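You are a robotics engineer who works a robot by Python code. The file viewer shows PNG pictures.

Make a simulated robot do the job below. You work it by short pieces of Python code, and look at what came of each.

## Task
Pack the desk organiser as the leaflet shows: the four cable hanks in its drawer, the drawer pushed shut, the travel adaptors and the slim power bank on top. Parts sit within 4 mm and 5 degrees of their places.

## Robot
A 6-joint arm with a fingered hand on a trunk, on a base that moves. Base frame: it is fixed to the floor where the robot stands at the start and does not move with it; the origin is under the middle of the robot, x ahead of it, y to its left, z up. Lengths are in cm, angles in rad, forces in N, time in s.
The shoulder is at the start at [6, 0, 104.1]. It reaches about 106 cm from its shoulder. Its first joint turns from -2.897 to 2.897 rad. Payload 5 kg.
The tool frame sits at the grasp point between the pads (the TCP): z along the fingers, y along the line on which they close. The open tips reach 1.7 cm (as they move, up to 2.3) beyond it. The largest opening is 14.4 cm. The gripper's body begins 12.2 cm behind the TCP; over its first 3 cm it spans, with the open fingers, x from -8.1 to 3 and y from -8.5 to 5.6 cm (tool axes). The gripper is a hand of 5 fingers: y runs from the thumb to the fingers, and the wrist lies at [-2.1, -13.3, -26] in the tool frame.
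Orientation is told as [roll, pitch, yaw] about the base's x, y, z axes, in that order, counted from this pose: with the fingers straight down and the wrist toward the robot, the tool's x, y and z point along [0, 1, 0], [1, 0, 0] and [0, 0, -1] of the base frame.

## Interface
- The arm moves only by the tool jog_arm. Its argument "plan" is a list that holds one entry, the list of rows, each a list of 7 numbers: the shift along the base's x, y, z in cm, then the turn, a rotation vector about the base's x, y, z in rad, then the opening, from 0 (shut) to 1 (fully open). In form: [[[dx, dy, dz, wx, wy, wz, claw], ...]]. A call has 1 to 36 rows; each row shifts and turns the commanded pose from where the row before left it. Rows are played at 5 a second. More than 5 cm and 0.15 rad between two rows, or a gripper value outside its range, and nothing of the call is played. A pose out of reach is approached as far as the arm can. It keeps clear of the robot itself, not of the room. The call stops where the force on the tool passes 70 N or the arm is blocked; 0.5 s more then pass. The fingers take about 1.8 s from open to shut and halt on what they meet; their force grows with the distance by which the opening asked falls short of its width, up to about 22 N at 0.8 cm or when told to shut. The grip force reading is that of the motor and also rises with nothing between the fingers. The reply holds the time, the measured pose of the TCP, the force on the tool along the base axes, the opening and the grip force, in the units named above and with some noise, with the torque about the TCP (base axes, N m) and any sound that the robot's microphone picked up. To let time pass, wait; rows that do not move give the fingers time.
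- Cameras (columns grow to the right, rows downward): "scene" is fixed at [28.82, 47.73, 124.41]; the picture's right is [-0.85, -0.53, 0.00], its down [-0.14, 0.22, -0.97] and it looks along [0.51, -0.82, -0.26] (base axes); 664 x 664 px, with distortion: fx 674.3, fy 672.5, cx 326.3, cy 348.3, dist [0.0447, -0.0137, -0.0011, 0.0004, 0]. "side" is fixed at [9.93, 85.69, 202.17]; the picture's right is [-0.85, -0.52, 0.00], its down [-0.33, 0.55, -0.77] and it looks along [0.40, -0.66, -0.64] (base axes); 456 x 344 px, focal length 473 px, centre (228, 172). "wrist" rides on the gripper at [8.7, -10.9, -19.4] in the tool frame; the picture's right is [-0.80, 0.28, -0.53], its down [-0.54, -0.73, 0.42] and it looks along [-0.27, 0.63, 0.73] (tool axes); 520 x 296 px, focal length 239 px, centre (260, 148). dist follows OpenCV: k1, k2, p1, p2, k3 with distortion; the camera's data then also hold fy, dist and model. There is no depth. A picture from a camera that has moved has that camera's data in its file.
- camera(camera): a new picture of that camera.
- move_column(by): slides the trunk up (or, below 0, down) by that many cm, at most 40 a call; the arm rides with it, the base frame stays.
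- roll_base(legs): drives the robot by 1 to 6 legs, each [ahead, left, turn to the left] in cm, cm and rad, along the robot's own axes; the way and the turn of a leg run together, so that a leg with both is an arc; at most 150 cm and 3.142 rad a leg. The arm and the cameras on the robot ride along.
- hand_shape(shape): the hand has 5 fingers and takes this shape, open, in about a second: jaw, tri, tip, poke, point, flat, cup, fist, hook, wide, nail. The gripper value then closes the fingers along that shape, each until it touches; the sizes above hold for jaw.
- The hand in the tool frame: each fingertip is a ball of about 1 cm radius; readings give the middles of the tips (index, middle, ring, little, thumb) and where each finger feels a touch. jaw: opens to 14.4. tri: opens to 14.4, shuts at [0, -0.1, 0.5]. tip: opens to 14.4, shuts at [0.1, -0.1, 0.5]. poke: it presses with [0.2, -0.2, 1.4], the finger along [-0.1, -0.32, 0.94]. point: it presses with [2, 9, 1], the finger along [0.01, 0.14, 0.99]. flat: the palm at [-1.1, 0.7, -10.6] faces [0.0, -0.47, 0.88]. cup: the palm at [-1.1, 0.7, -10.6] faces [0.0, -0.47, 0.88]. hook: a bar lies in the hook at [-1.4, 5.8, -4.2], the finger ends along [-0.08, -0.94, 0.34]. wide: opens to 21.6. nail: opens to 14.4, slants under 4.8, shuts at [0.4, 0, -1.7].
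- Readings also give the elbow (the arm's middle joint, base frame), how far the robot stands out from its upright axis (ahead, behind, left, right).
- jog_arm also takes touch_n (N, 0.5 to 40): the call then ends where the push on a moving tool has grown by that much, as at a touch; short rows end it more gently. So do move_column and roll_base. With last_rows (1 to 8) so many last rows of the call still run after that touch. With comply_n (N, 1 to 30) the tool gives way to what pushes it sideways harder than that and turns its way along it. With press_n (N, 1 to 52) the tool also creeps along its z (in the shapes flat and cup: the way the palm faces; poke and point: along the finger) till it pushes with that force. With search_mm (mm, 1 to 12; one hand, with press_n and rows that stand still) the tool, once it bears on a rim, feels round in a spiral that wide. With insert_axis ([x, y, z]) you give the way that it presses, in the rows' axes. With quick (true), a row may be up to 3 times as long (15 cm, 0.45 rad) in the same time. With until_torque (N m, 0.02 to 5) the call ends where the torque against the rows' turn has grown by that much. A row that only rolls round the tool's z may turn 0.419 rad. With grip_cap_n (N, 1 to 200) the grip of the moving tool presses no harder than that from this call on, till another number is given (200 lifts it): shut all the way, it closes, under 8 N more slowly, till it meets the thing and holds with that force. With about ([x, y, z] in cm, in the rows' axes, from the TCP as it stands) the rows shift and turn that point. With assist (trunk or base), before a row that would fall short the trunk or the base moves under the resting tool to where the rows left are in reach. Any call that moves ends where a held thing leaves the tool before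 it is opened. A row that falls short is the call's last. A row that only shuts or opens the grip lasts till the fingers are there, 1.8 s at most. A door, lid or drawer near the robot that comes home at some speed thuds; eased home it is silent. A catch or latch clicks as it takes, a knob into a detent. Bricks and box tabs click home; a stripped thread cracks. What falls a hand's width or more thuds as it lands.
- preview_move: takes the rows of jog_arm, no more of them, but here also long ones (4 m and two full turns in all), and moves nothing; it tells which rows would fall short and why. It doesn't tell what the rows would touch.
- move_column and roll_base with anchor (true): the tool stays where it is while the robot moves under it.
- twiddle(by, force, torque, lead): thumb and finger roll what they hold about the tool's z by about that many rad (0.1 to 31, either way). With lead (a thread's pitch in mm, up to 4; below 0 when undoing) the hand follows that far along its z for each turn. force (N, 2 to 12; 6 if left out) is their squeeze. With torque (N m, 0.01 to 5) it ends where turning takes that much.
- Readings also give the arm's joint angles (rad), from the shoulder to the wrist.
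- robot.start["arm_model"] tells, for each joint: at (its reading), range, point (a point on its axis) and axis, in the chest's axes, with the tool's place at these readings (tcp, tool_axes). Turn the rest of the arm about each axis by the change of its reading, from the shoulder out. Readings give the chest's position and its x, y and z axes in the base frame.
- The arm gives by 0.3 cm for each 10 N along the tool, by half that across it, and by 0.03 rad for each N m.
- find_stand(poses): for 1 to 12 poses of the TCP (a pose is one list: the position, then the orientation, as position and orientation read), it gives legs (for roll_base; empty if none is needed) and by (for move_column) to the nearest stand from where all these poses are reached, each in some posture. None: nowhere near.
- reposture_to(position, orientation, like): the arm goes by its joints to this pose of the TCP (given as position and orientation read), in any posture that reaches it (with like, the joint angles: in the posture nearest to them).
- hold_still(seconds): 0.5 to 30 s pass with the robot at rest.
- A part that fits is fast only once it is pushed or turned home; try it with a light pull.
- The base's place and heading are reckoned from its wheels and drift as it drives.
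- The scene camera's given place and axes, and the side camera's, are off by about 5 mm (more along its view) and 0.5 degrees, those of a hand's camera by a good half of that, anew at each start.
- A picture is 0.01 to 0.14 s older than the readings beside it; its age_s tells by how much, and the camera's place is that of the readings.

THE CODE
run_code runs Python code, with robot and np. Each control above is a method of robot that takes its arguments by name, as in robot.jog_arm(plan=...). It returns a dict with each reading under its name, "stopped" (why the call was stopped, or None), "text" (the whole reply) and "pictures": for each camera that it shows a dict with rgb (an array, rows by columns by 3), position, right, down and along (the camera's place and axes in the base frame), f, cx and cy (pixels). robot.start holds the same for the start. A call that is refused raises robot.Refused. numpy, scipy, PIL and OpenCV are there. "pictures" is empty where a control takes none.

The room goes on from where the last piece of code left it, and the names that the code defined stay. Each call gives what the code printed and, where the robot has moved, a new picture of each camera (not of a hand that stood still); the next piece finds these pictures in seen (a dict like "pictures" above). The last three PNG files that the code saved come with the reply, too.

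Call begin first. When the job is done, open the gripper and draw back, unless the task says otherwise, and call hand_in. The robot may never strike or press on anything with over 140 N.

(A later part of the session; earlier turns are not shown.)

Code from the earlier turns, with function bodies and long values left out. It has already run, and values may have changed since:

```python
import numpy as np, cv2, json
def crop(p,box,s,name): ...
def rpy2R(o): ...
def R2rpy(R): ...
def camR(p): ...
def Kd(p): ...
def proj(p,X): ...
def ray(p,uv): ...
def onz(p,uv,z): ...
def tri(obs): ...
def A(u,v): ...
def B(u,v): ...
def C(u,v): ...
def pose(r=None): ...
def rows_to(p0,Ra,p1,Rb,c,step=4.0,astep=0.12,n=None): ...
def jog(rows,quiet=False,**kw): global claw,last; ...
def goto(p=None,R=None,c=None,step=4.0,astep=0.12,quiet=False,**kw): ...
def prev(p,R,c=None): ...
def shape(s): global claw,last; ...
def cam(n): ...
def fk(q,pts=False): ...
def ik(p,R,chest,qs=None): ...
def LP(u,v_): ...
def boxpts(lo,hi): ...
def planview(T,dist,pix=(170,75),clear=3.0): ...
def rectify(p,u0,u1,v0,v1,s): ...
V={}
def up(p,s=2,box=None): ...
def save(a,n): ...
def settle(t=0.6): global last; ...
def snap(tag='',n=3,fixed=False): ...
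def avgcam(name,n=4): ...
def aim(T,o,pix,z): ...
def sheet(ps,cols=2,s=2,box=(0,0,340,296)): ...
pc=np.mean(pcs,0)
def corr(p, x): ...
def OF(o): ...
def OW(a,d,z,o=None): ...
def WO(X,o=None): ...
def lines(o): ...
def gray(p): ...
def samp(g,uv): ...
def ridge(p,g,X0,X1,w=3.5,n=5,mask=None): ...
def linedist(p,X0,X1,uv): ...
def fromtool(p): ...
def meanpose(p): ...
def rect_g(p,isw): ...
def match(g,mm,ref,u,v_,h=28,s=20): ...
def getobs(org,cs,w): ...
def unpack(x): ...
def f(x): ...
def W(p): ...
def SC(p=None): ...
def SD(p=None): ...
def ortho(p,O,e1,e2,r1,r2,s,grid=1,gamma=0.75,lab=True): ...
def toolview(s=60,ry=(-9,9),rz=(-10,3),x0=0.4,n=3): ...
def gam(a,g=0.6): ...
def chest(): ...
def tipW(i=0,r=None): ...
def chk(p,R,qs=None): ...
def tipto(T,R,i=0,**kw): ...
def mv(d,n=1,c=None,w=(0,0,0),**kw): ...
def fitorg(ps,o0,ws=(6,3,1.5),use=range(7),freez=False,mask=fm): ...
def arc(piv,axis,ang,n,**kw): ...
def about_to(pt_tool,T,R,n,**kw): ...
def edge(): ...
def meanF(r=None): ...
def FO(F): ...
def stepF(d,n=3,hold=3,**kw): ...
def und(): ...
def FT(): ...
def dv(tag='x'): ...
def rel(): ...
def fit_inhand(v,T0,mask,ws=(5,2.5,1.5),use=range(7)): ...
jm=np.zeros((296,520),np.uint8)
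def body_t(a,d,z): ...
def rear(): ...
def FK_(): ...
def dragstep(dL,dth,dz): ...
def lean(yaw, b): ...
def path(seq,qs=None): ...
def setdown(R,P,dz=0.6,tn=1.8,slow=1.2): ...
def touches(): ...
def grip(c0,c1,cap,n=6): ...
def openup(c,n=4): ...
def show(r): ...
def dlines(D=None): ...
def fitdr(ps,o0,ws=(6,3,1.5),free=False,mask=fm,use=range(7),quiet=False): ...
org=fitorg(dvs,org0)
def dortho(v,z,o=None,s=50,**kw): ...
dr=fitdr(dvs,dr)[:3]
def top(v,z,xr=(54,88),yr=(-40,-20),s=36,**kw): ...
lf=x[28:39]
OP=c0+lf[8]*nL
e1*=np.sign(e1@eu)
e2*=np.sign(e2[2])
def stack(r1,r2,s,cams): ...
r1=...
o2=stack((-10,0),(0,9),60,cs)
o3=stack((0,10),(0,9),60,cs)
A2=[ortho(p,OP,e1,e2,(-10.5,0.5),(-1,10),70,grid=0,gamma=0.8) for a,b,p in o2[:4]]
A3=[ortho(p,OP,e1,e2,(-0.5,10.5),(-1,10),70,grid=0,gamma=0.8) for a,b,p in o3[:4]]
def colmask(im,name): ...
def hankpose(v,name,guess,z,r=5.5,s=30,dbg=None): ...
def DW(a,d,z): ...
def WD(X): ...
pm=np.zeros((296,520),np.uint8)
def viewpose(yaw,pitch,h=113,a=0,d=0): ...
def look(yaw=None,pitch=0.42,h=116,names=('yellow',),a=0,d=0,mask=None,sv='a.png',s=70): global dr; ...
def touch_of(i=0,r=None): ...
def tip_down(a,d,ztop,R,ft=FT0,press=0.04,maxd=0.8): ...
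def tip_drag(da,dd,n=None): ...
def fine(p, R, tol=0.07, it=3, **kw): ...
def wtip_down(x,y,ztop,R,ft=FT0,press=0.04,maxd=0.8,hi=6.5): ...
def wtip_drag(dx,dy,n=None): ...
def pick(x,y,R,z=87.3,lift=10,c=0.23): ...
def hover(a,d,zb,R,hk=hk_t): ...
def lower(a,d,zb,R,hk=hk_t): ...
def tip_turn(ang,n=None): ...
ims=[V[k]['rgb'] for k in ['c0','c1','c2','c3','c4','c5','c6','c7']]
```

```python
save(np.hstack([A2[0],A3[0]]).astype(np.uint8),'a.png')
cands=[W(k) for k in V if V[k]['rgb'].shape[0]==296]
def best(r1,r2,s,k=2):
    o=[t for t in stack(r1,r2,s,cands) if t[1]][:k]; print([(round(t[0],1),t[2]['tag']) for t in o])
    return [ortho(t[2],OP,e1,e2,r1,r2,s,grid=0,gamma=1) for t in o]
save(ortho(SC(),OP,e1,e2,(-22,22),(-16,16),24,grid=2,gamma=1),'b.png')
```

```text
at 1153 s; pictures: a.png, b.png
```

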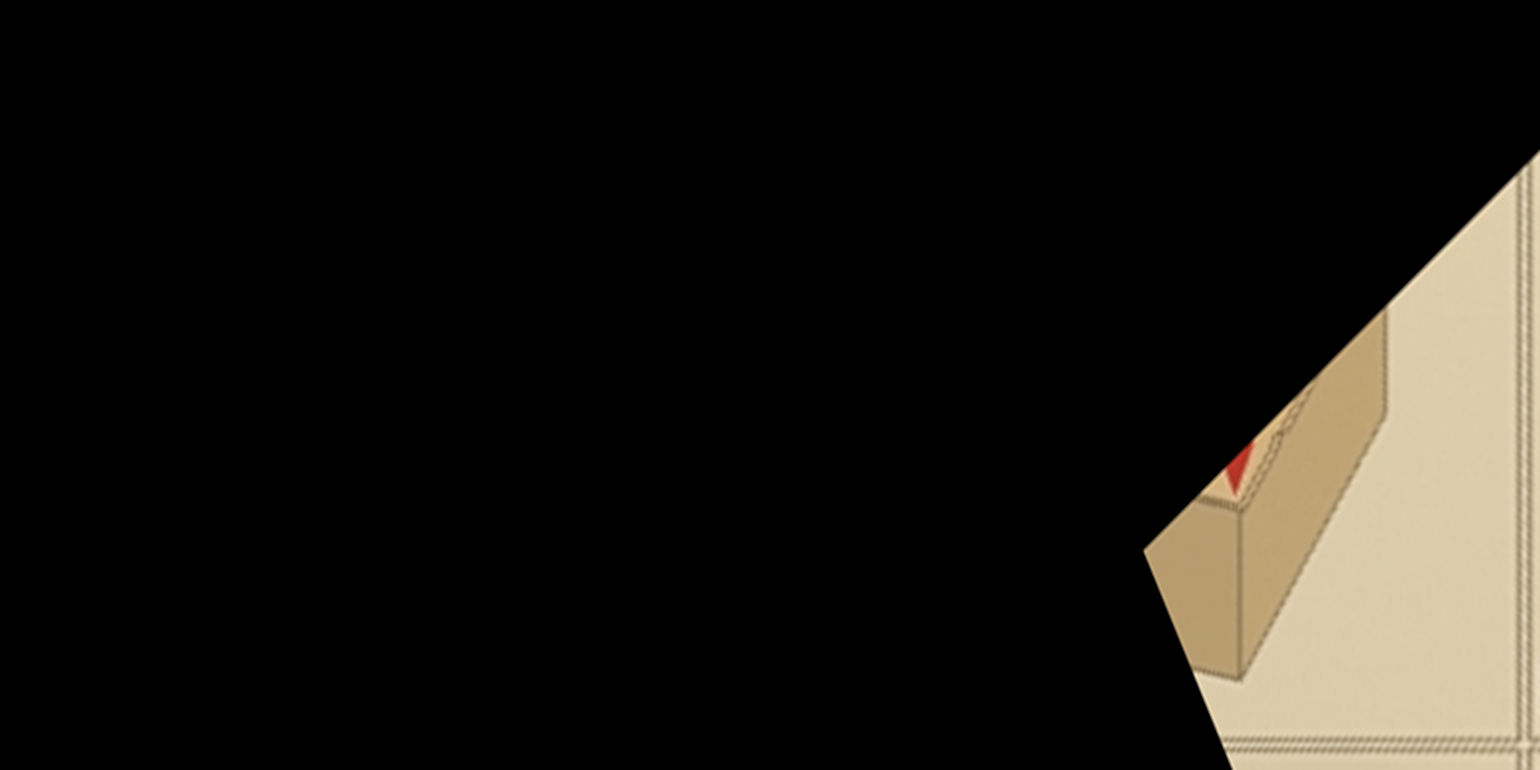

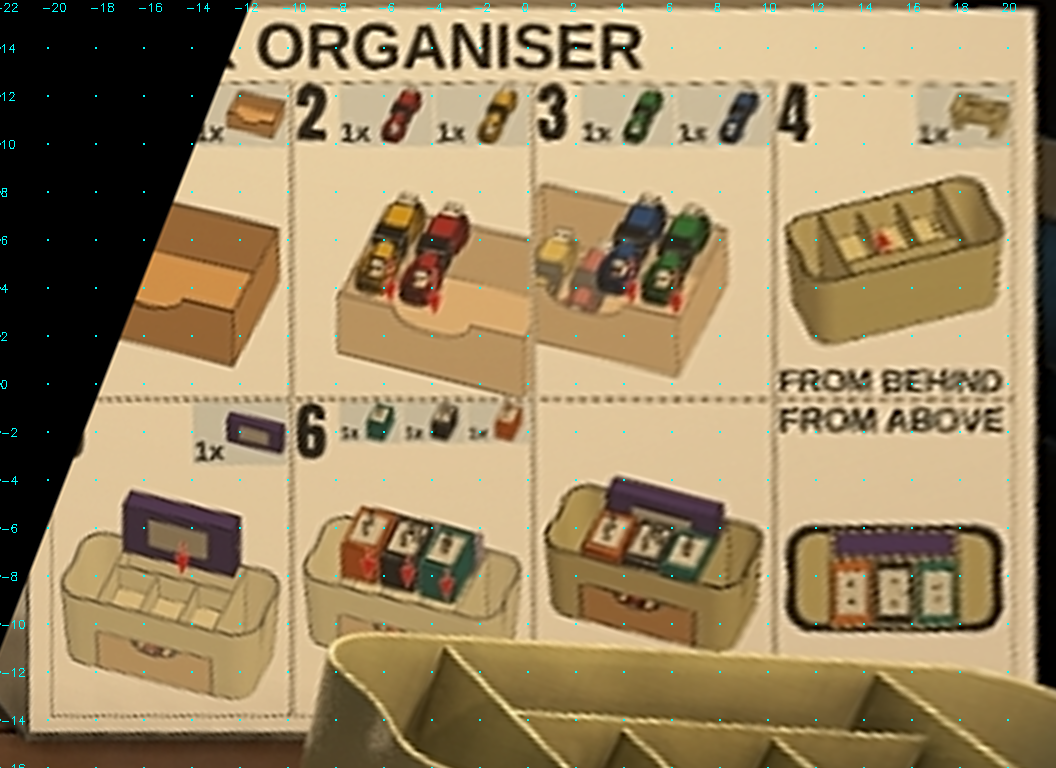

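```python
save(np.vstack([np.hstack([A2[i][::1,::1] for i in (1,2)]),np.hstack([A3[i] for i in (1,2)])]).astype(np.uint8),'a.png')
save(np.hstack([A2[3],A3[3]]).astype(np.uint8),'b.png')
```

```text
at 1153 s; pictures: a.png, b.png
```

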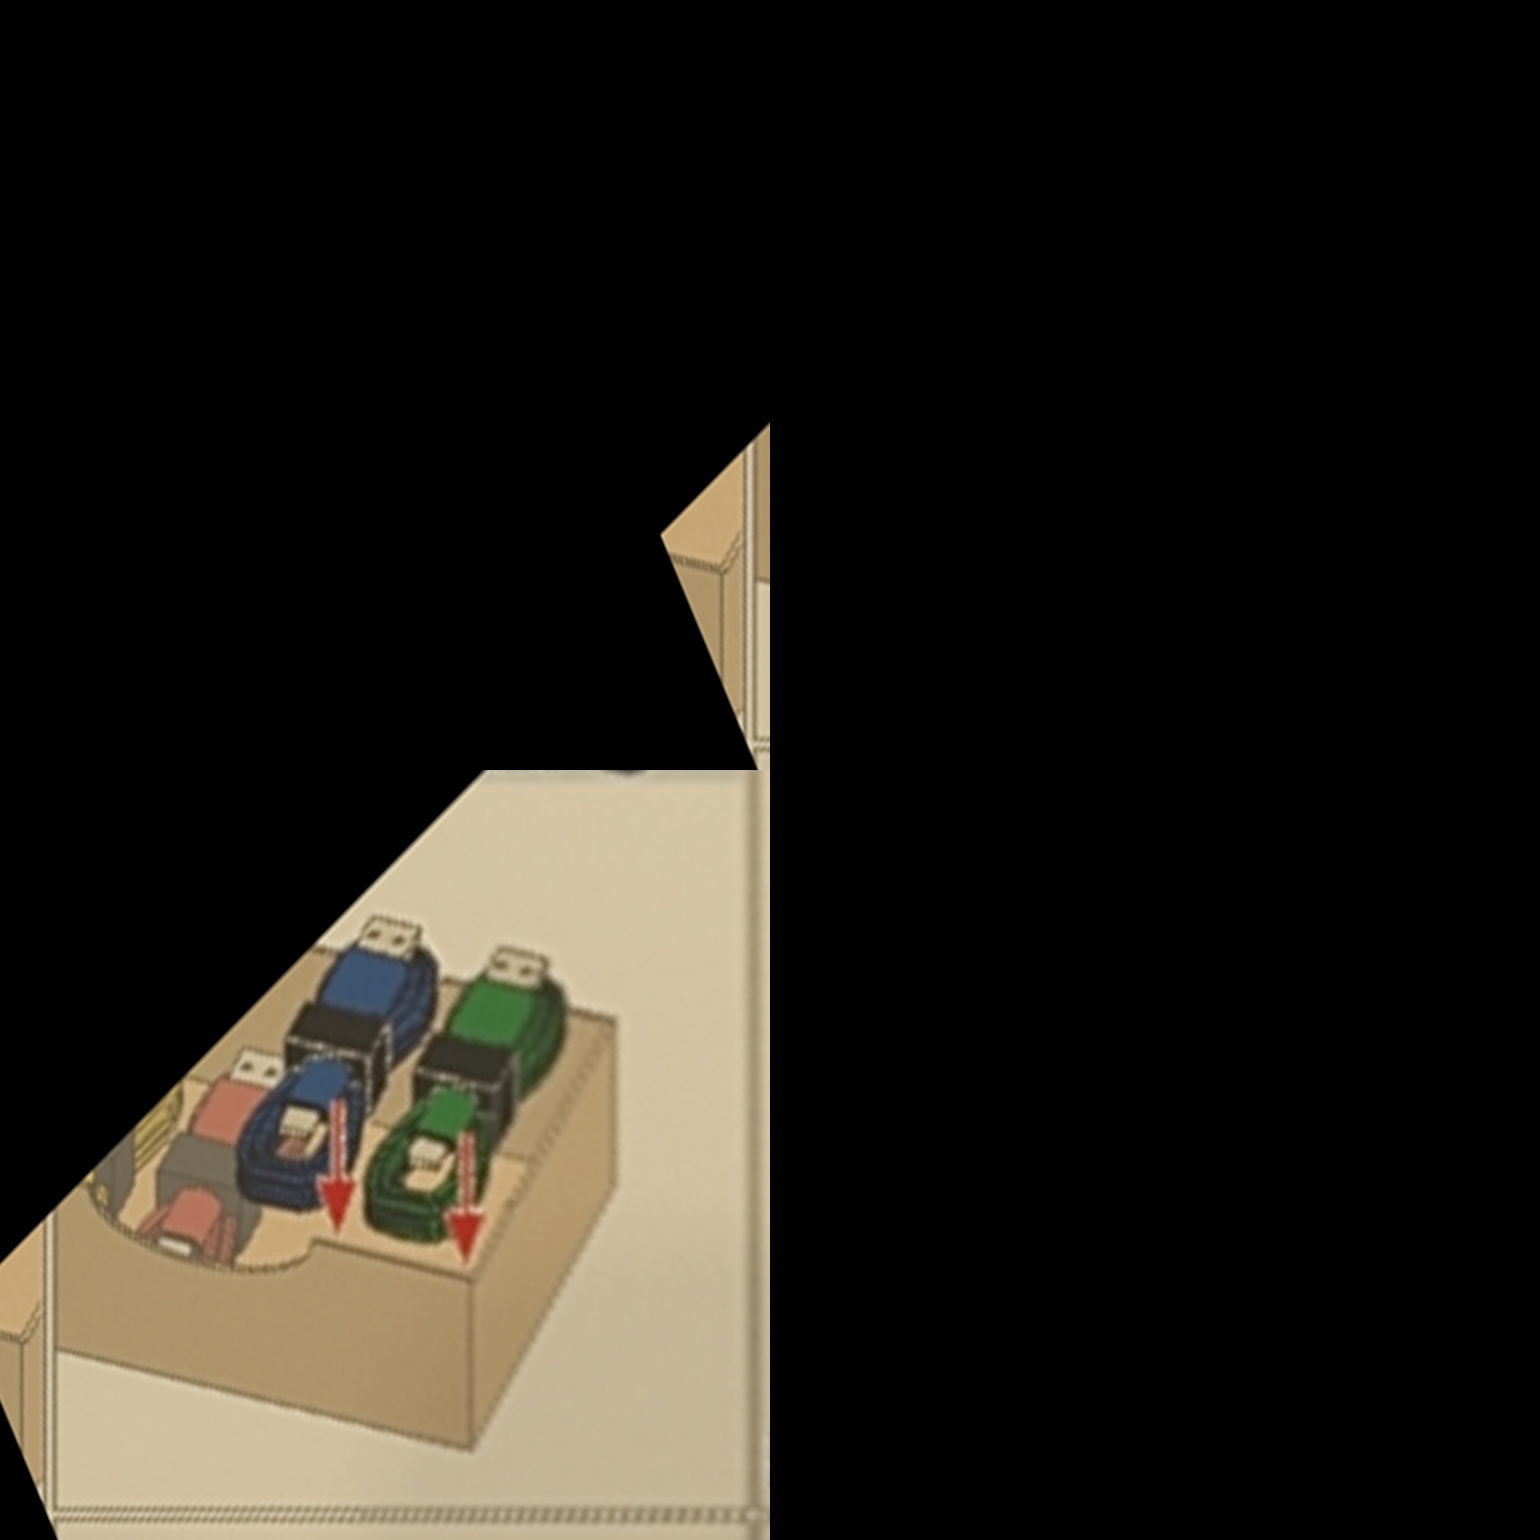

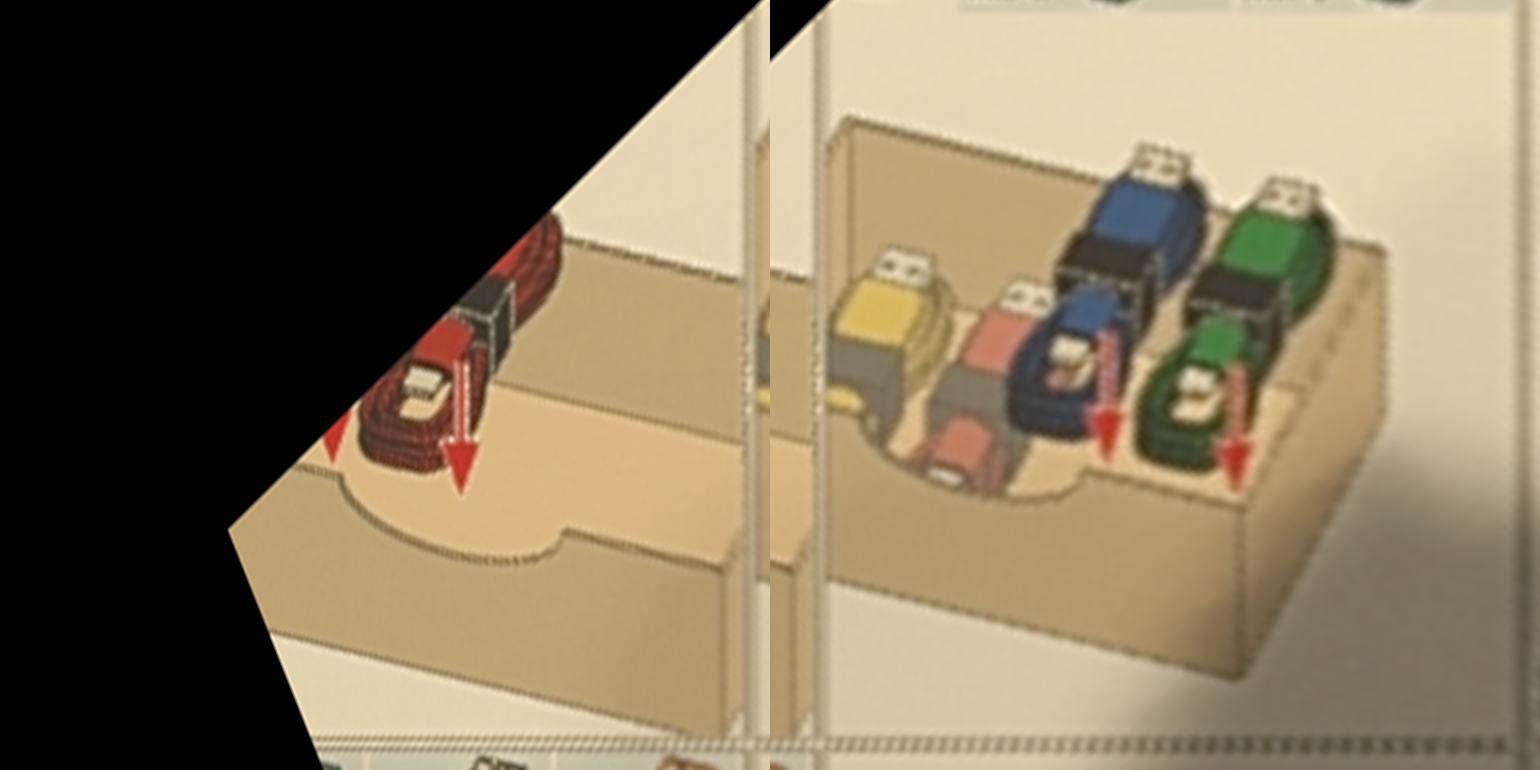

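```python
Rp=rpy2R([0,0,dr[2]-np.pi/2])
goto([*pose()[0][:2],96],quiet=True)
tip_down(-1.72,0.1,87.2,Rp); tip_drag(0.2,0.05); mv([0,0,6],4,quiet=True)
tip_down(1.72,0.1,87.2,Rp); tip_drag(-0.2,0.0); mv([0,0,8],4,quiet=True)
v=look()
save(ortho(v,OF(dr)[0]+[0,0,87.5],OF(dr)[1],OF(dr)[2],(-16,10),(-8,14),36),'b.png')
```

```text
tip [-1.725 -0.007 88.093] [1.84, 8.98, 0.96] [ 0.15 -0.21  0.38]
   [-1.536  0.066 88.16 ] True [-0.06  0.02  0.86]
tip [ 1.871 -0.183 88.061] [2.04, 9.0, 0.83] [-0.23  0.33  1.83]
   [ 1.45   0.098 88.03 ] True [-0.08  0.11  2.01]
drawer [63.988 -3.811 -0.224  6.49   4.77  90.08 ] n 20 med 0.07
at 1191 s; pictures: scene, wrist, side, a.png, b.png
```

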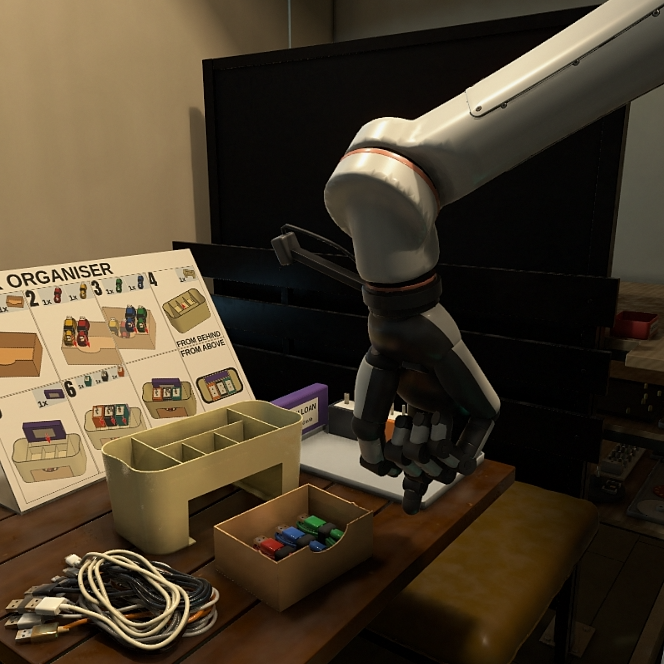

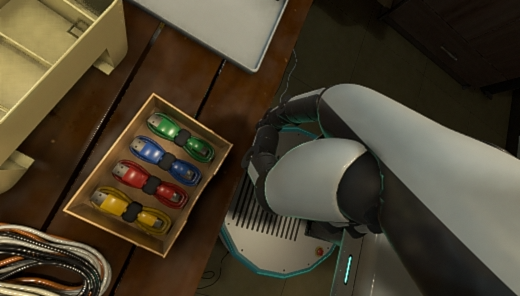

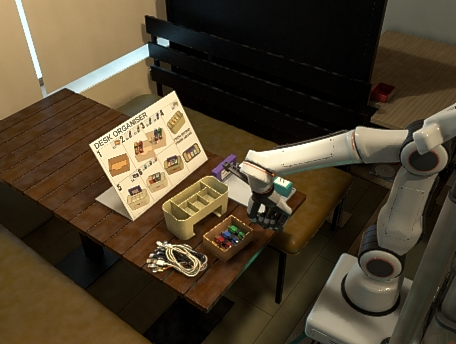

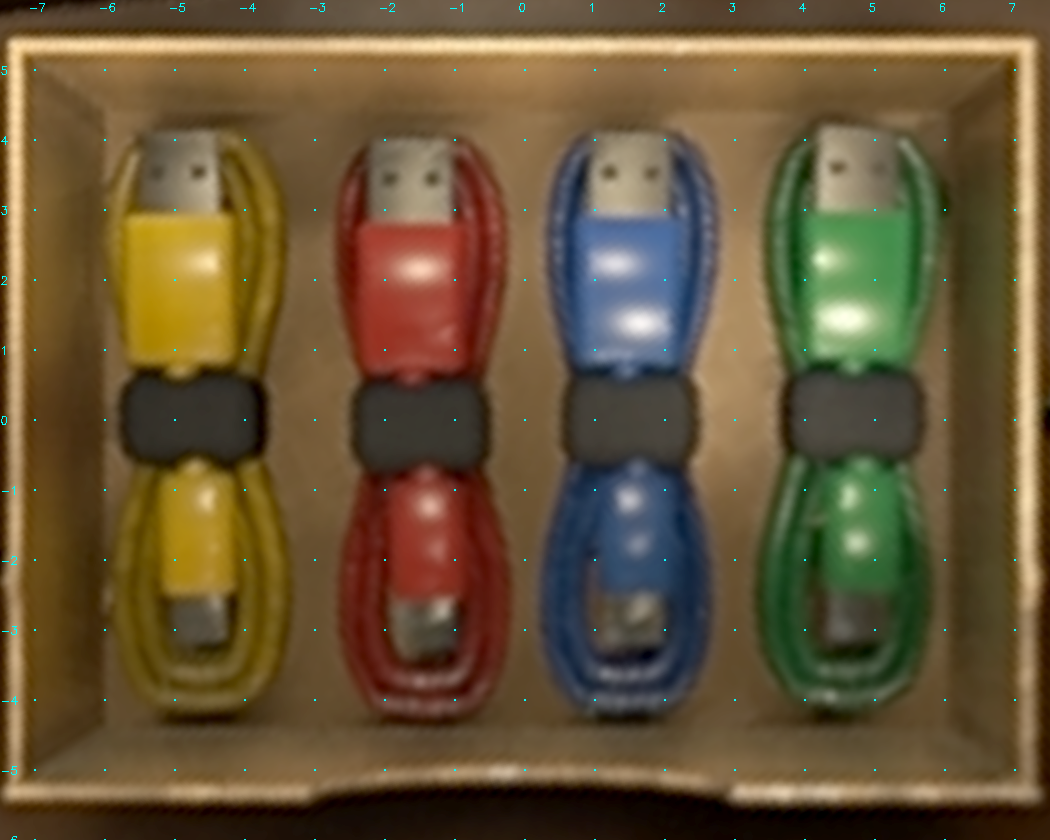

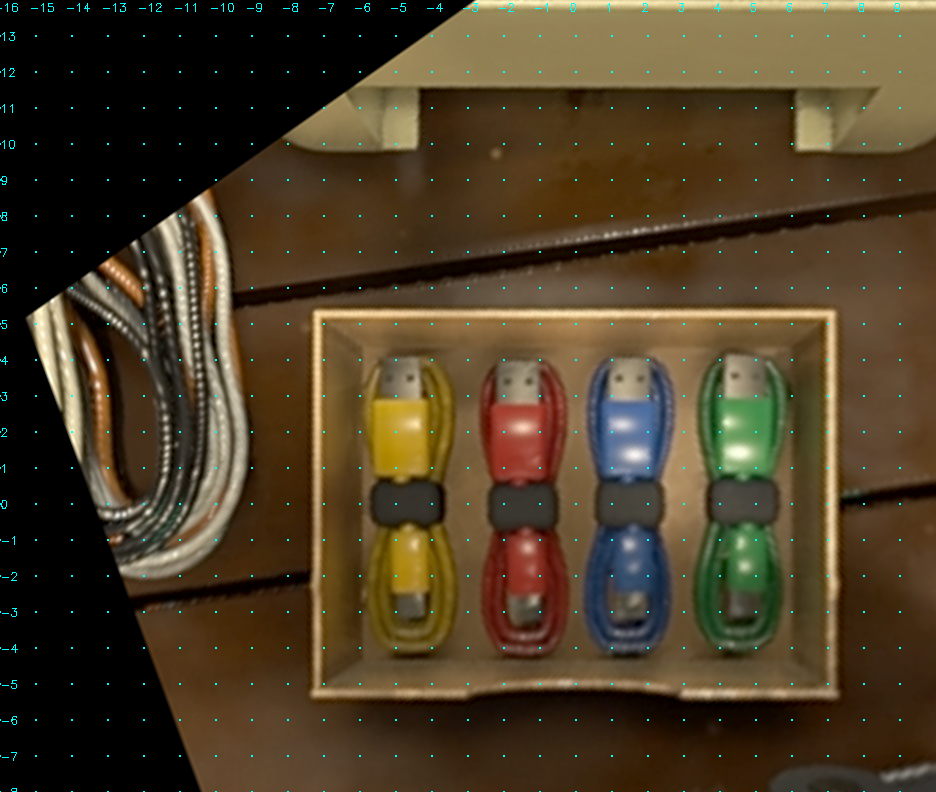

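```python
goto([*pose()[0][:2],100],quiet=True)
Rv=rpy2R([0,0.1,dr[2]-0.6]); pv_=DW(0.85,-3,113)-Rv@pc
chk(pv_,Rv)
goto(pv_+[0,0,4],Rv,step=3,quiet=True); v1=W(snap('f1',4))
Rv=rpy2R([0,0.25,dr[2]-1.2]); pv_=DW(0,4,121)-Rv@pc; chk(pv_,Rv)
goto(pv_,Rv,step=3,quiet=True); v2=W(snap('f2',4))
for v_ in (v1,v2):
    print(fitorg([v_],org)); fitdr([v_],dr,mask=pm)
save(np.vstack([up(v1['rgb'],2),up(v2['rgb'],2)]),'a.png')
```

```text
[ 60.57 -16.43  92.61] [ 0.    0.1  -0.82] [ 0.06 -0.17  2.34 -0.83  0.77  1.01] err 0.00
[ 60.15 -11.7   99.5 ] [ 0.    0.25 -1.42] [-0.07 -0.12  2.07 -0.83  1.4   1.25] err 0.00
org [79.156 -8.014 -0.224 94.875] n 26 med 0.12
[79.156 -8.014 -0.224 94.875  6.764  5.487  2.15  93.82   2.26  93.78 ]
drawer [64.033 -3.641 -0.222  6.49   4.77  90.08 ] n 13 med 0.01
org [79.153 -8.016 -0.225 94.875] n 25 med 0.08
[79.153 -8.016 -0.225 94.875  6.764  5.487  2.15  93.82   2.26  93.78 ]
drawer [64.047 -3.649 -0.224  6.49   4.77  90.08 ] n 16 med 0.05
at 1197 s; pictures: scene, wrist, side, a.png
```

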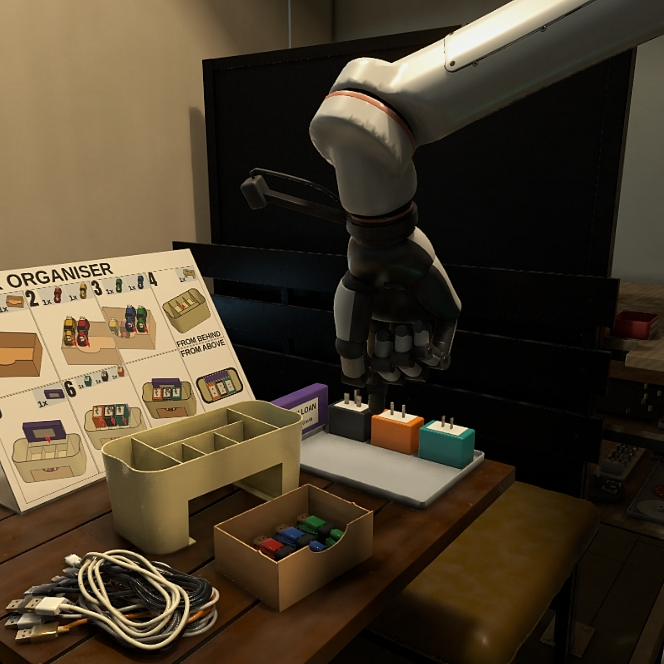

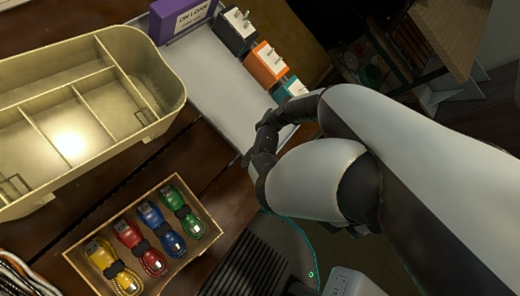

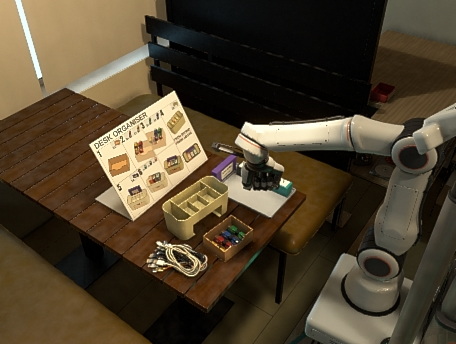

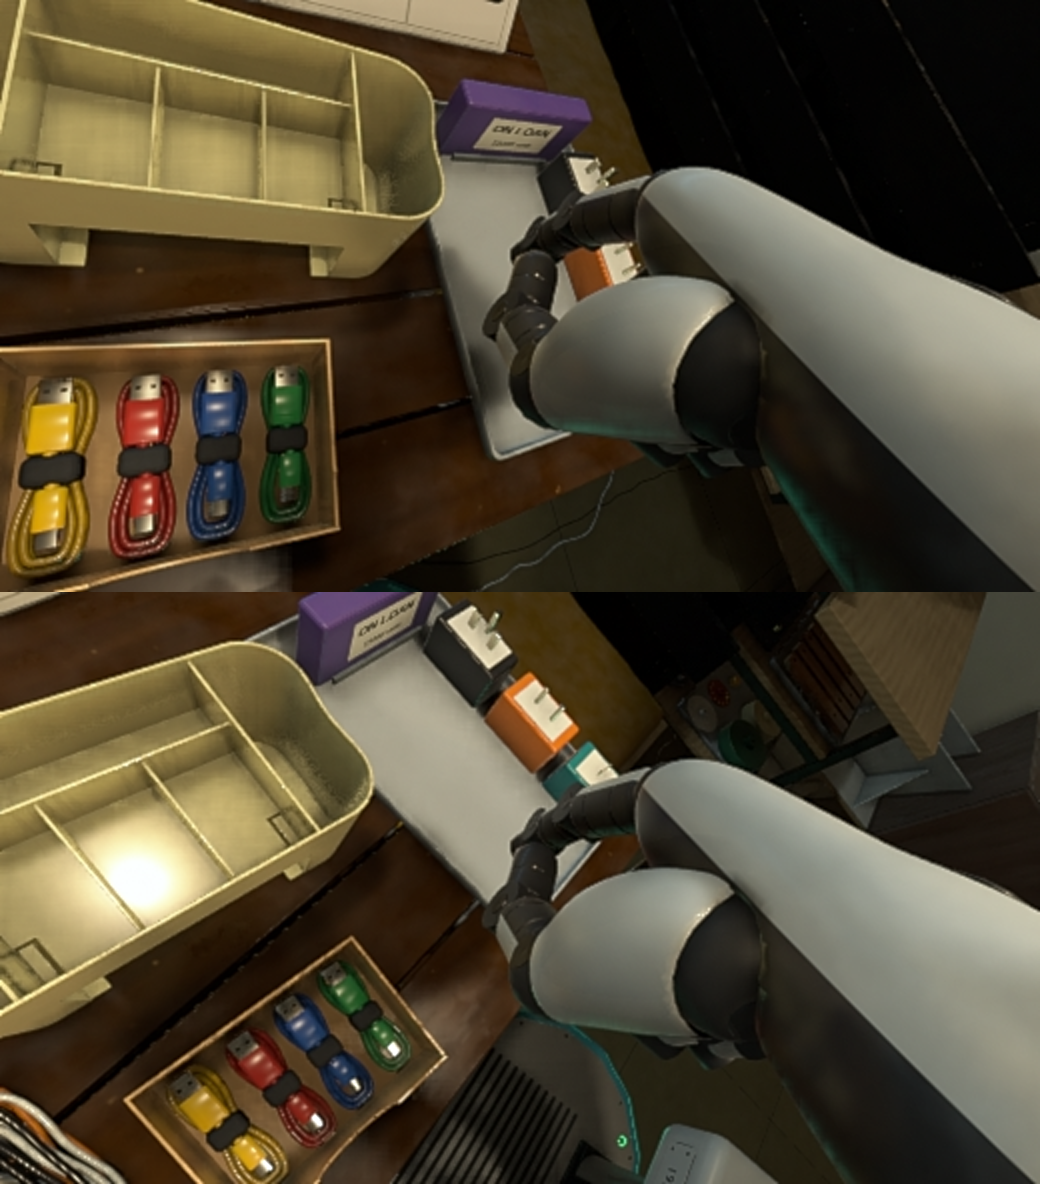

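```python
org=fitorg([v1,v2],org); dr=fitdr([v1,v2],dr,mask=pm)[:3]; print(WO(DW(0,0,85),org))
O_,ea,ed=OF(org)
A=ortho(v1,O_+[0,0,85.2],ea,ed,(-8,8),(-6.5,-2),70,grid=0.5,gamma=0.7,lab=False)
sl=-0.05
B=ortho(v1,O_+ed*-5.05+[0,0,85],ea,np.array([0,0,1])+ed*sl,(-8,8),(-0.5,7),70,grid=0.5,gamma=0.7,lab=False)
sc=SC(); C=ortho(sc,O_+ed*-5.05+[0,0,85],ea,np.array([0,0,1])+ed*sl,(-8,8),(-0.5,7),70,grid=0.5,gamma=0.7,lab=False)
save(np.vstack([A,B,C]),'a.png')
```

```text
org [79.155 -8.015 -0.225 94.875] n 51 med 0.1
drawer [64.039 -3.645 -0.223  6.49   4.77  90.08 ] n 29 med 0.1
[ -0.888 -15.71   85.   ]
at 1197 s; pictures: a.png
```

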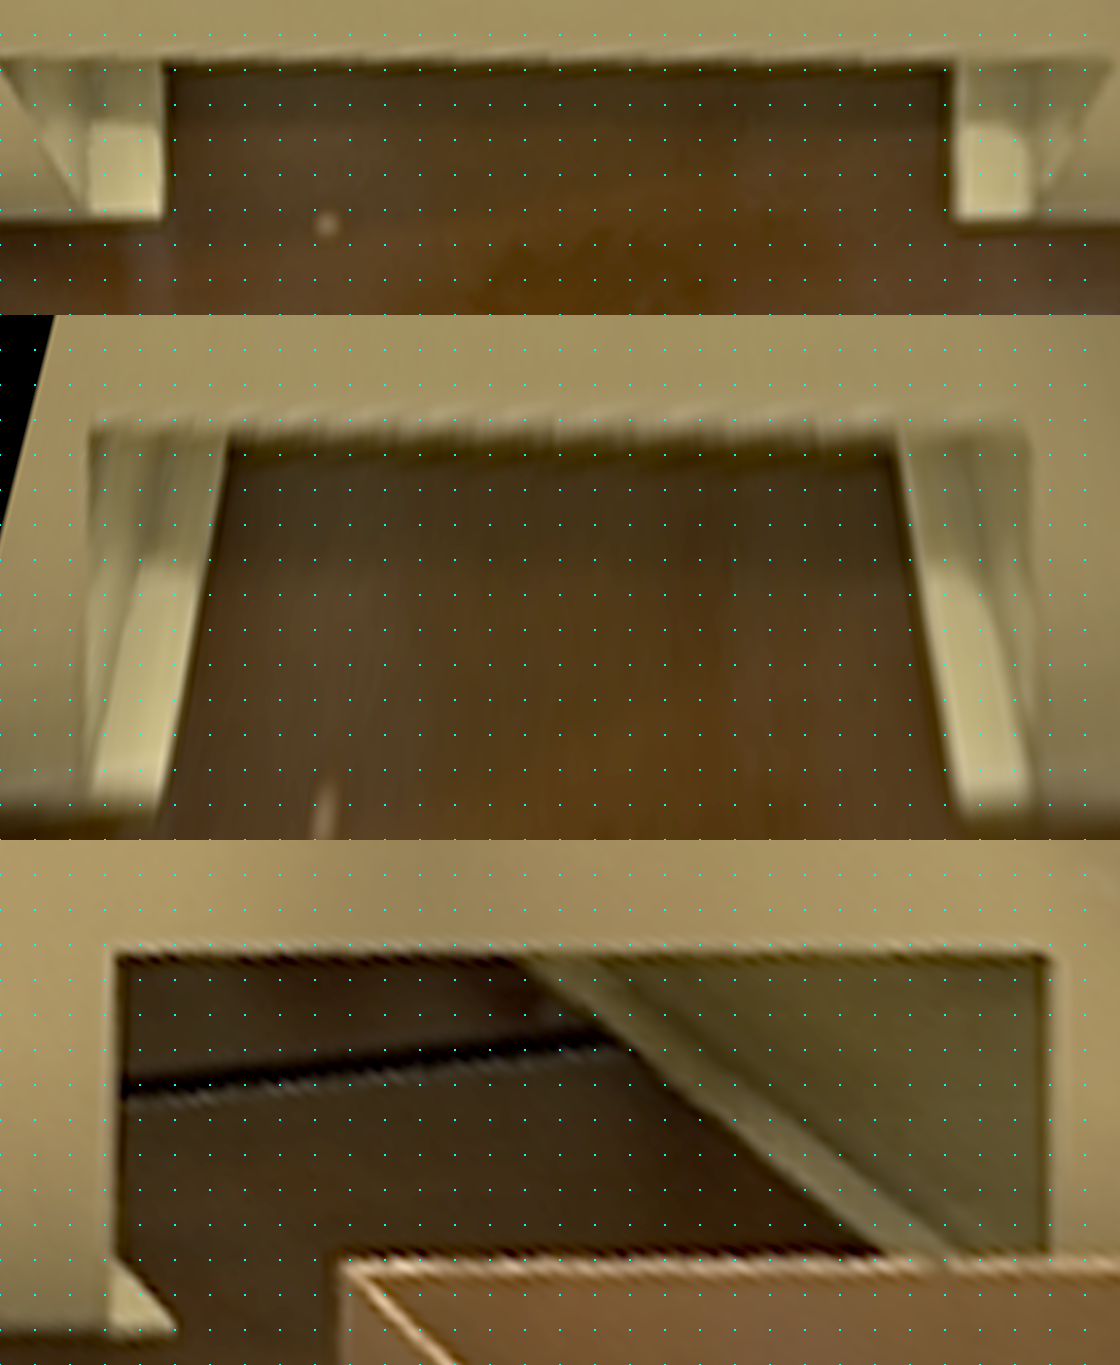

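```python
Rp=rpy2R([0,0,dr[2]-np.pi/2])
Pg=DW(0.05,-0.7,89.6)
goto(Pg+[0,0,10],Rp,step=3,quiet=True); shape('jaw'); openup(1.0,4)
goto(Pg+[0,0,3],Rp,step=2,quiet=True); print(fine(Pg+[0,0,2.6],Rp)); 
for i in range(5): print(WD(tipW(i)))
v=W(snap('g0',3)); fitdr([v],dr,mask=jm)
save(np.hstack([dortho(v,90.08,s=40),ortho(v,OF(dr)[0]+[0,0,91],OF(dr)[1],OF(dr)[2],(-12,12),(-6,6),40)]),'a.png')
```

```text
t 1199.7 pos [63.37, -3.43, 99.71] ori [0.002, -0.003, -1.793] F [0.0, -0.3, -1.2] w 13.53 gf 0.0 stop 
[[0.83, 8.11, 0.49], [-1.46, 7.75, 0.6], [-3.88, 7.72, 0.08], [-5.98, 6.81, -2.08], [0.24, -7.51, 0.47]]
[] 14.13 0.1
[-0.045 -0.011 -0.03 ]
[ 8.281  0.153 91.744]
[ 8.279 -2.207 91.654]
[ 8.357 -4.689 92.034]
[ 7.605 -6.758 94.536]
[-8.259 -0.713 91.88 ]
drawer [63.909 -3.647 -0.222  6.49   4.77  90.08 ] n 14 med 0.01
at 1206 s; pictures: scene, wrist, side, a.png
```

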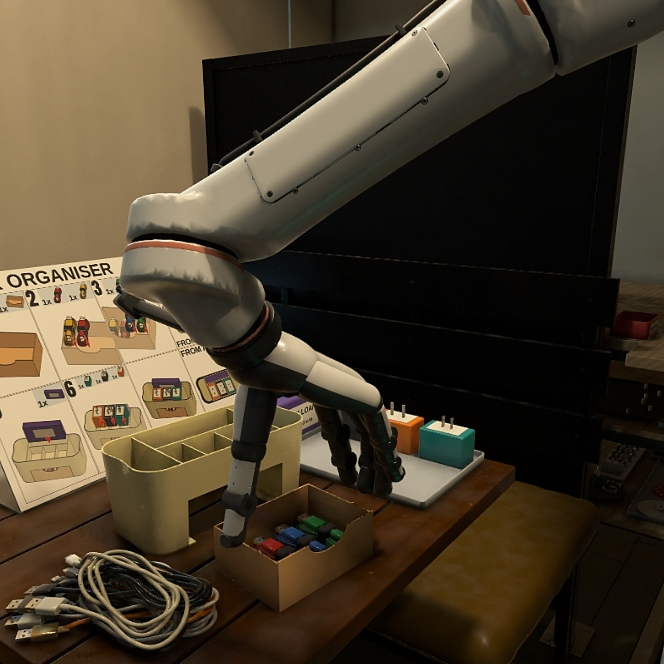

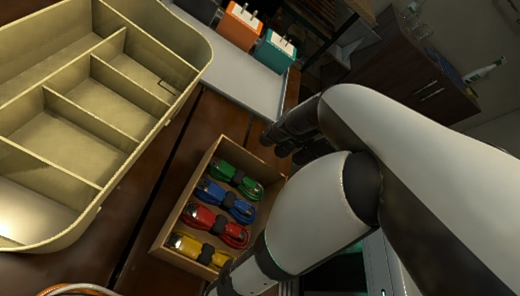

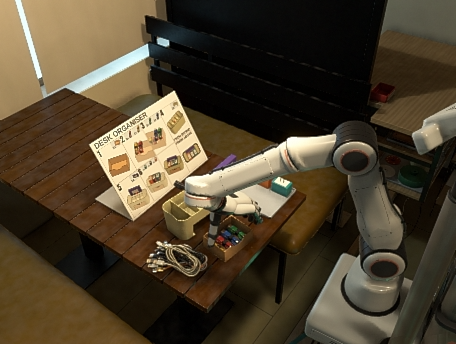

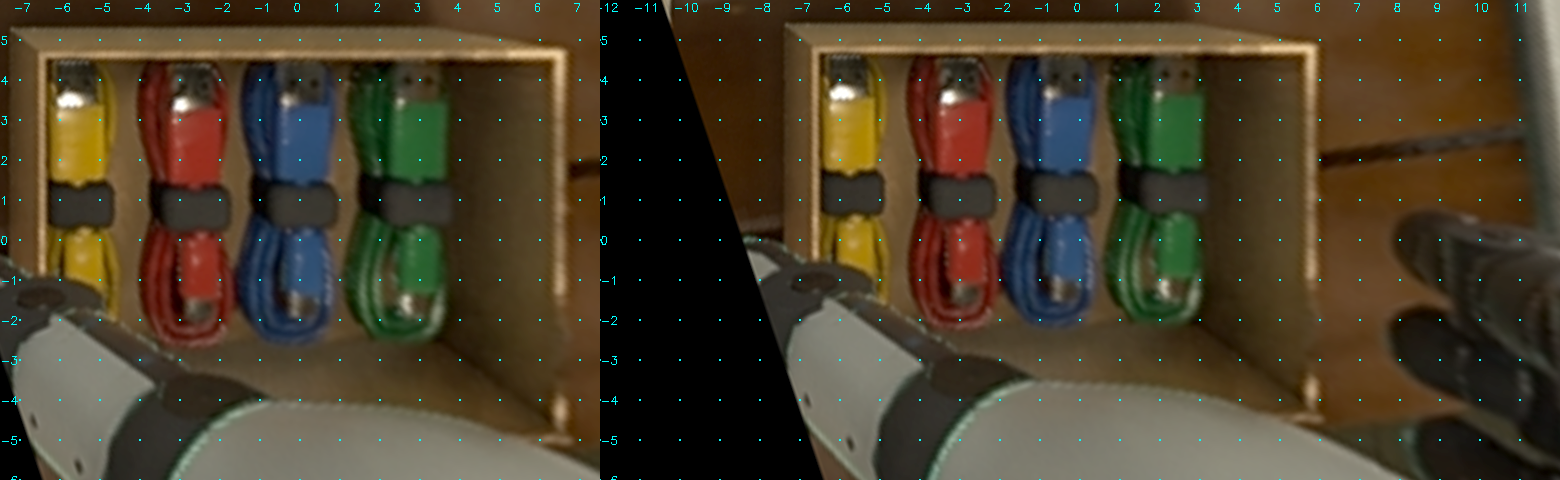

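```python
r=goto(Pg,Rp,step=0.4,quiet=True,touch_n=2.2); settle(0.6); touches(); print(WD(pose()[0]),meanF())
assert not any(touch_of(i) for i in range(5))
v0=W(snap('g1',3)); d0=fitdr([v0],dr,mask=jm)
jog([[0,0,0,0,0,0,0.96]]*3,grip_cap_n=6,quiet=True); jog([[0,0,0,0,0,0,0.92]]*3,quiet=True); touches()
jog([[0,0,0,0,0,0,0.82]]*6,quiet=True); settle(0.5); touches()
jog([[0,0,0,0,0,0,0.80]]*4,grip_cap_n=12,quiet=True); settle(0.8); touches(); print(meanF(),WD(pose()[0]))
v1=W(snap('g2',3)); d1=fitdr([v1],dr,mask=jm)
mv([0,0,0.7],7,quiet=True); settle(1); touches(); print(meanF(),WD(pose()[0]))
v2=W(snap('g3',3))
save(np.vstack([up(v1['rgb'][:,:340],3),up(v2['rgb'][:,:340],3)]),'a.png')
```

```text
[] 14.14 0.1
[-0.024 -0.64  89.53 ] [ 0.13 -0.15  0.  ]
drawer [63.975 -3.666 -0.222  6.49   4.77  90.08 ] n 10 med 0.02
['touch: [[0.83, 6.72, -0.38], -, [-3.88, 6.66, -0.07], -, [0.05, -6.5, -0.39]]'] 13.47 5.9
['touch: [[0.91, 6.72, -0.39], -, [-3.91, 6.74, 0.0], -, [0.11, -6.5, -0.5]]'] 13.21 5.7
['touch: [[0.86, 6.75, -0.41], [-1.43, 6.65, 0.49], [-3.88, 6.67, 0.1], -, [0.06, -6.51, -0.42]]'] 12.87 11.8
[-0.26 -0.14  0.14] [-0.034 -0.642 89.58 ]
drawer [63.893 -3.876 -0.219  6.49   4.77  90.08 ] n 10 med 0.02
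['touch: [[0.88, 6.65, -0.4], [-1.54, 6.74, 0.49], [-3.85, 6.69, -0.05], -, [0.17, -6.37, -0.4]]'] 13.08 11.8
[-0.06  0.02 -1.25] [ 0.156 -0.62  90.32 ]
at 1219 s; pictures: scene, wrist, side, a.png
```

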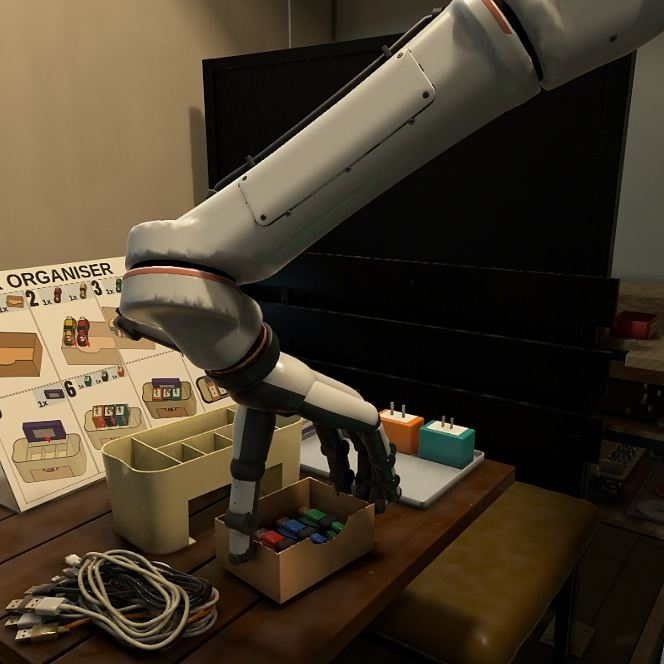

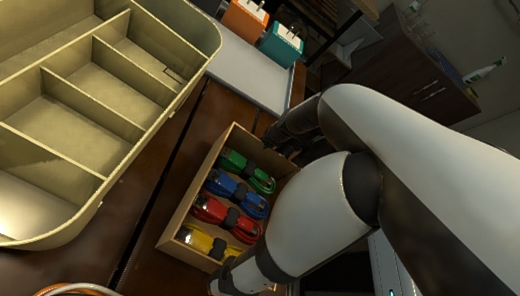

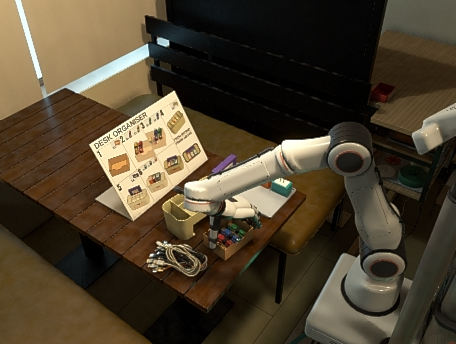

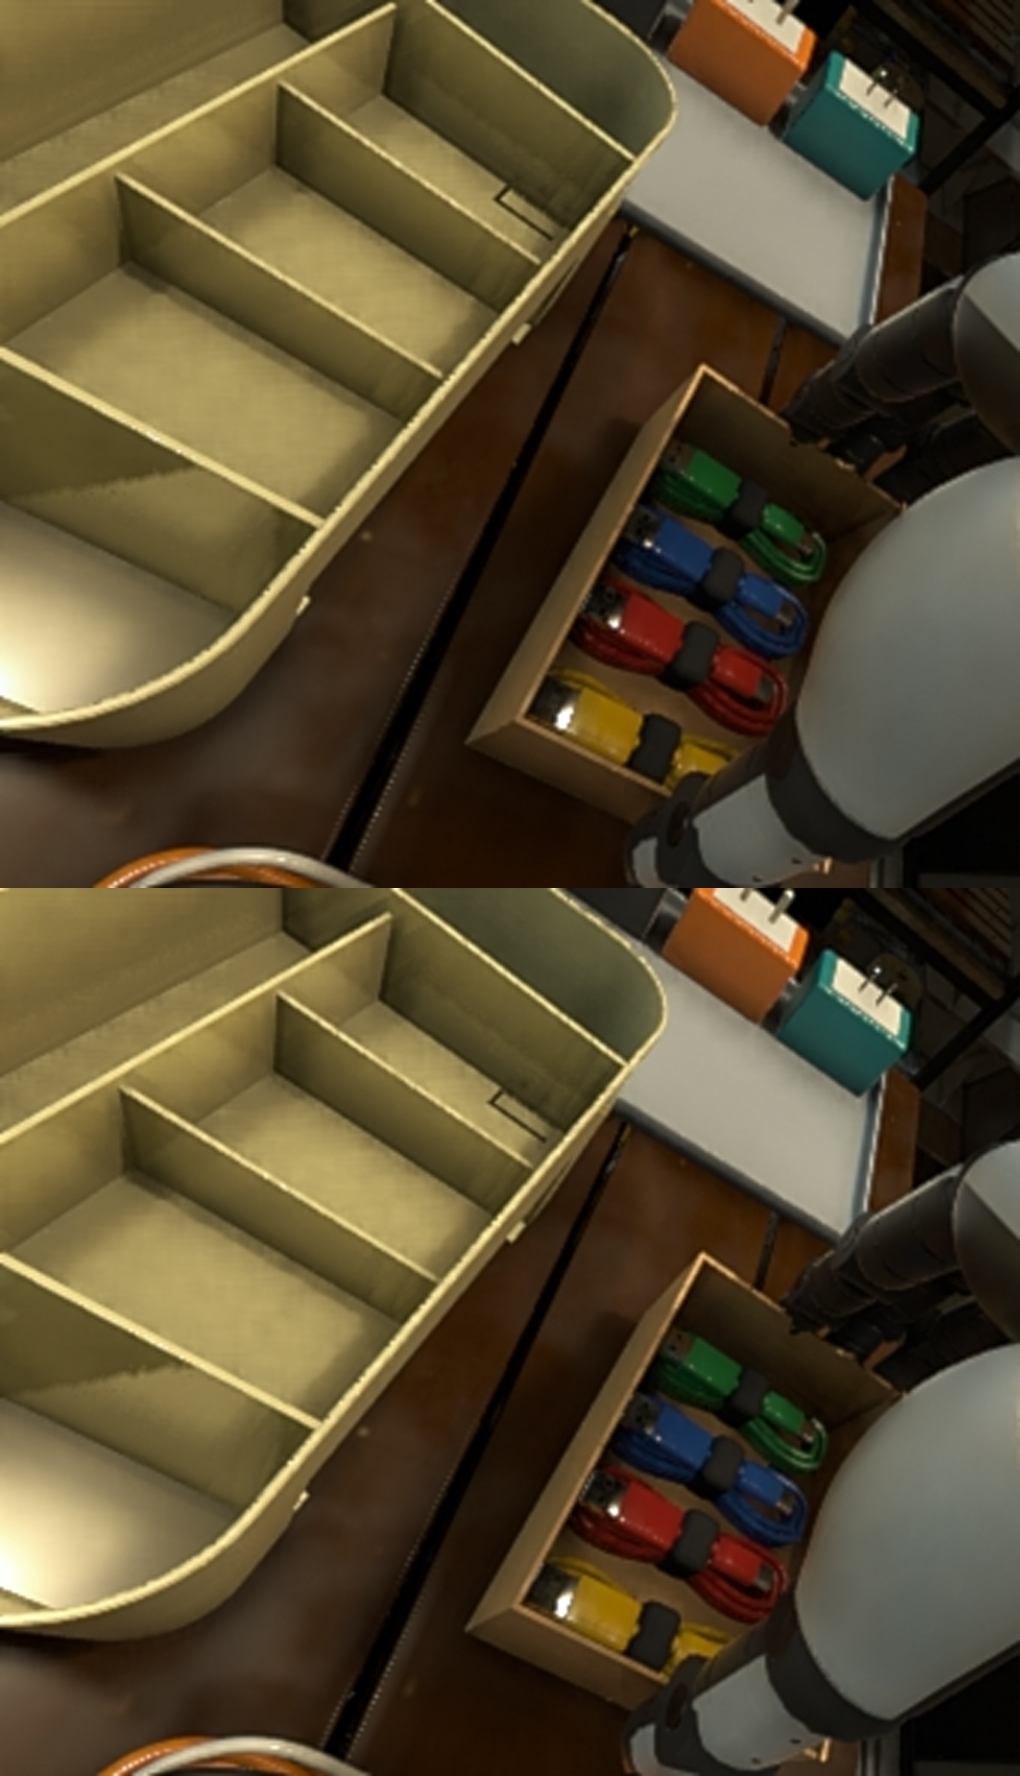

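```python
import io,contextlib
def camT(v): return np.array(v['position'],float), np.array([v['right'],v['down'],v['along']],float).T
def quiet(f,*a,**k):
    with contextlib.redirect_stdout(io.StringIO()): return f(*a,**k)
c1_,Rc1_=camT(v1)
pts={'botL':(-6.575,4.87,85),'botR':(6.575,4.87,85),'topL':(-6.575,4.87,90.08),'topR':(6.575,4.87,90.08),'frontL':(-6.575,-4.87,85),'frontR':(6.575,-4.87,85)}
ptc={k:Rc1_.T@(OW(*p_,d1)-c1_) for k,p_ in pts.items()}
Pp,Rr=v1['pose']; ptt={k:Rr.T@(OW(*p_,d1)-Pp) for k,p_ in pts.items()}
o_ref=fitorg([v1],org,freez=True,mask=jm); zref=o_ref[3]-org[3]
print(fitorg([v0],org,freez=True,mask=jm)[3]-org[3],zref)
def rel(n=2,tag='ins'):
    out=[]
    for i in range(n):
        v=W(snap(tag,2)); o=quiet(fitorg,[v],org,freez=True,mask=jm); c,Rc_=camT(v); dz=o[3]-org[3]-zref
        out.append([WO(c+Rc_@ptc[k],o)-[0,0,85+dz] for k in pts]+[[o[0],o[1],o[2]]]+[[dz,0,0]])
    m=np.mean(out,0)
    print(' bot',m[0].round(2),m[1].round(2),' top',m[2].round(2),m[3].round(2),' front',m[4].round(2),m[5].round(2),'\n body',m[6].round(3),'dz',m[7][0].round(2),'F',meanF(),'sd',np.std(out,0)[0].round(2))
    return m,v
m,v=rel()
O_,ea,ed=OF(org)
cur=(m[0]+m[1])/2
mv(ea*(0-cur[0])+ed*(-6.4-cur[1]),10,w=(0,0,-np.arctan2(m[1][1]-m[0][1],13.15)),quiet=True); m,v=rel()
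print(WO(pose()[0]))
```

```text
org [79.067 -7.934 -0.225 94.843] n 23 med 0.19
org [79.062 -7.943 -0.225 94.85 ] n 23 med 0.19
-0.025332525016125373 -0.032055538558239505
 bot [ -7.15 -10.86   0.7 ] [  6.   -10.78   0.71]  top [ -7.15 -10.86   5.78] [  6.   -10.78   5.79]  front [ -7.09 -20.6    0.7 ] [  6.06 -20.52   0.71] 
 body [79.092 -8.011 -0.225] dz 0.04 F [-0.04  0.37 -1.95] sd [0. 0. 0.]
 bot [-6.67 -6.38  0.73] [ 6.48 -6.31  0.73]  top [-6.67 -6.37  5.81] [ 6.48 -6.31  5.81]  front [ -6.63 -16.12   0.74] [  6.52 -16.05   0.74] 
 body [79.042 -7.858 -0.223] dz 0.03 F [ 0.14 -0.26 -1.51] sd [0.01 0.01 0.01]
[ -0.429 -11.91   90.37 ]
at 1224 s; pictures: scene, wrist, side
```

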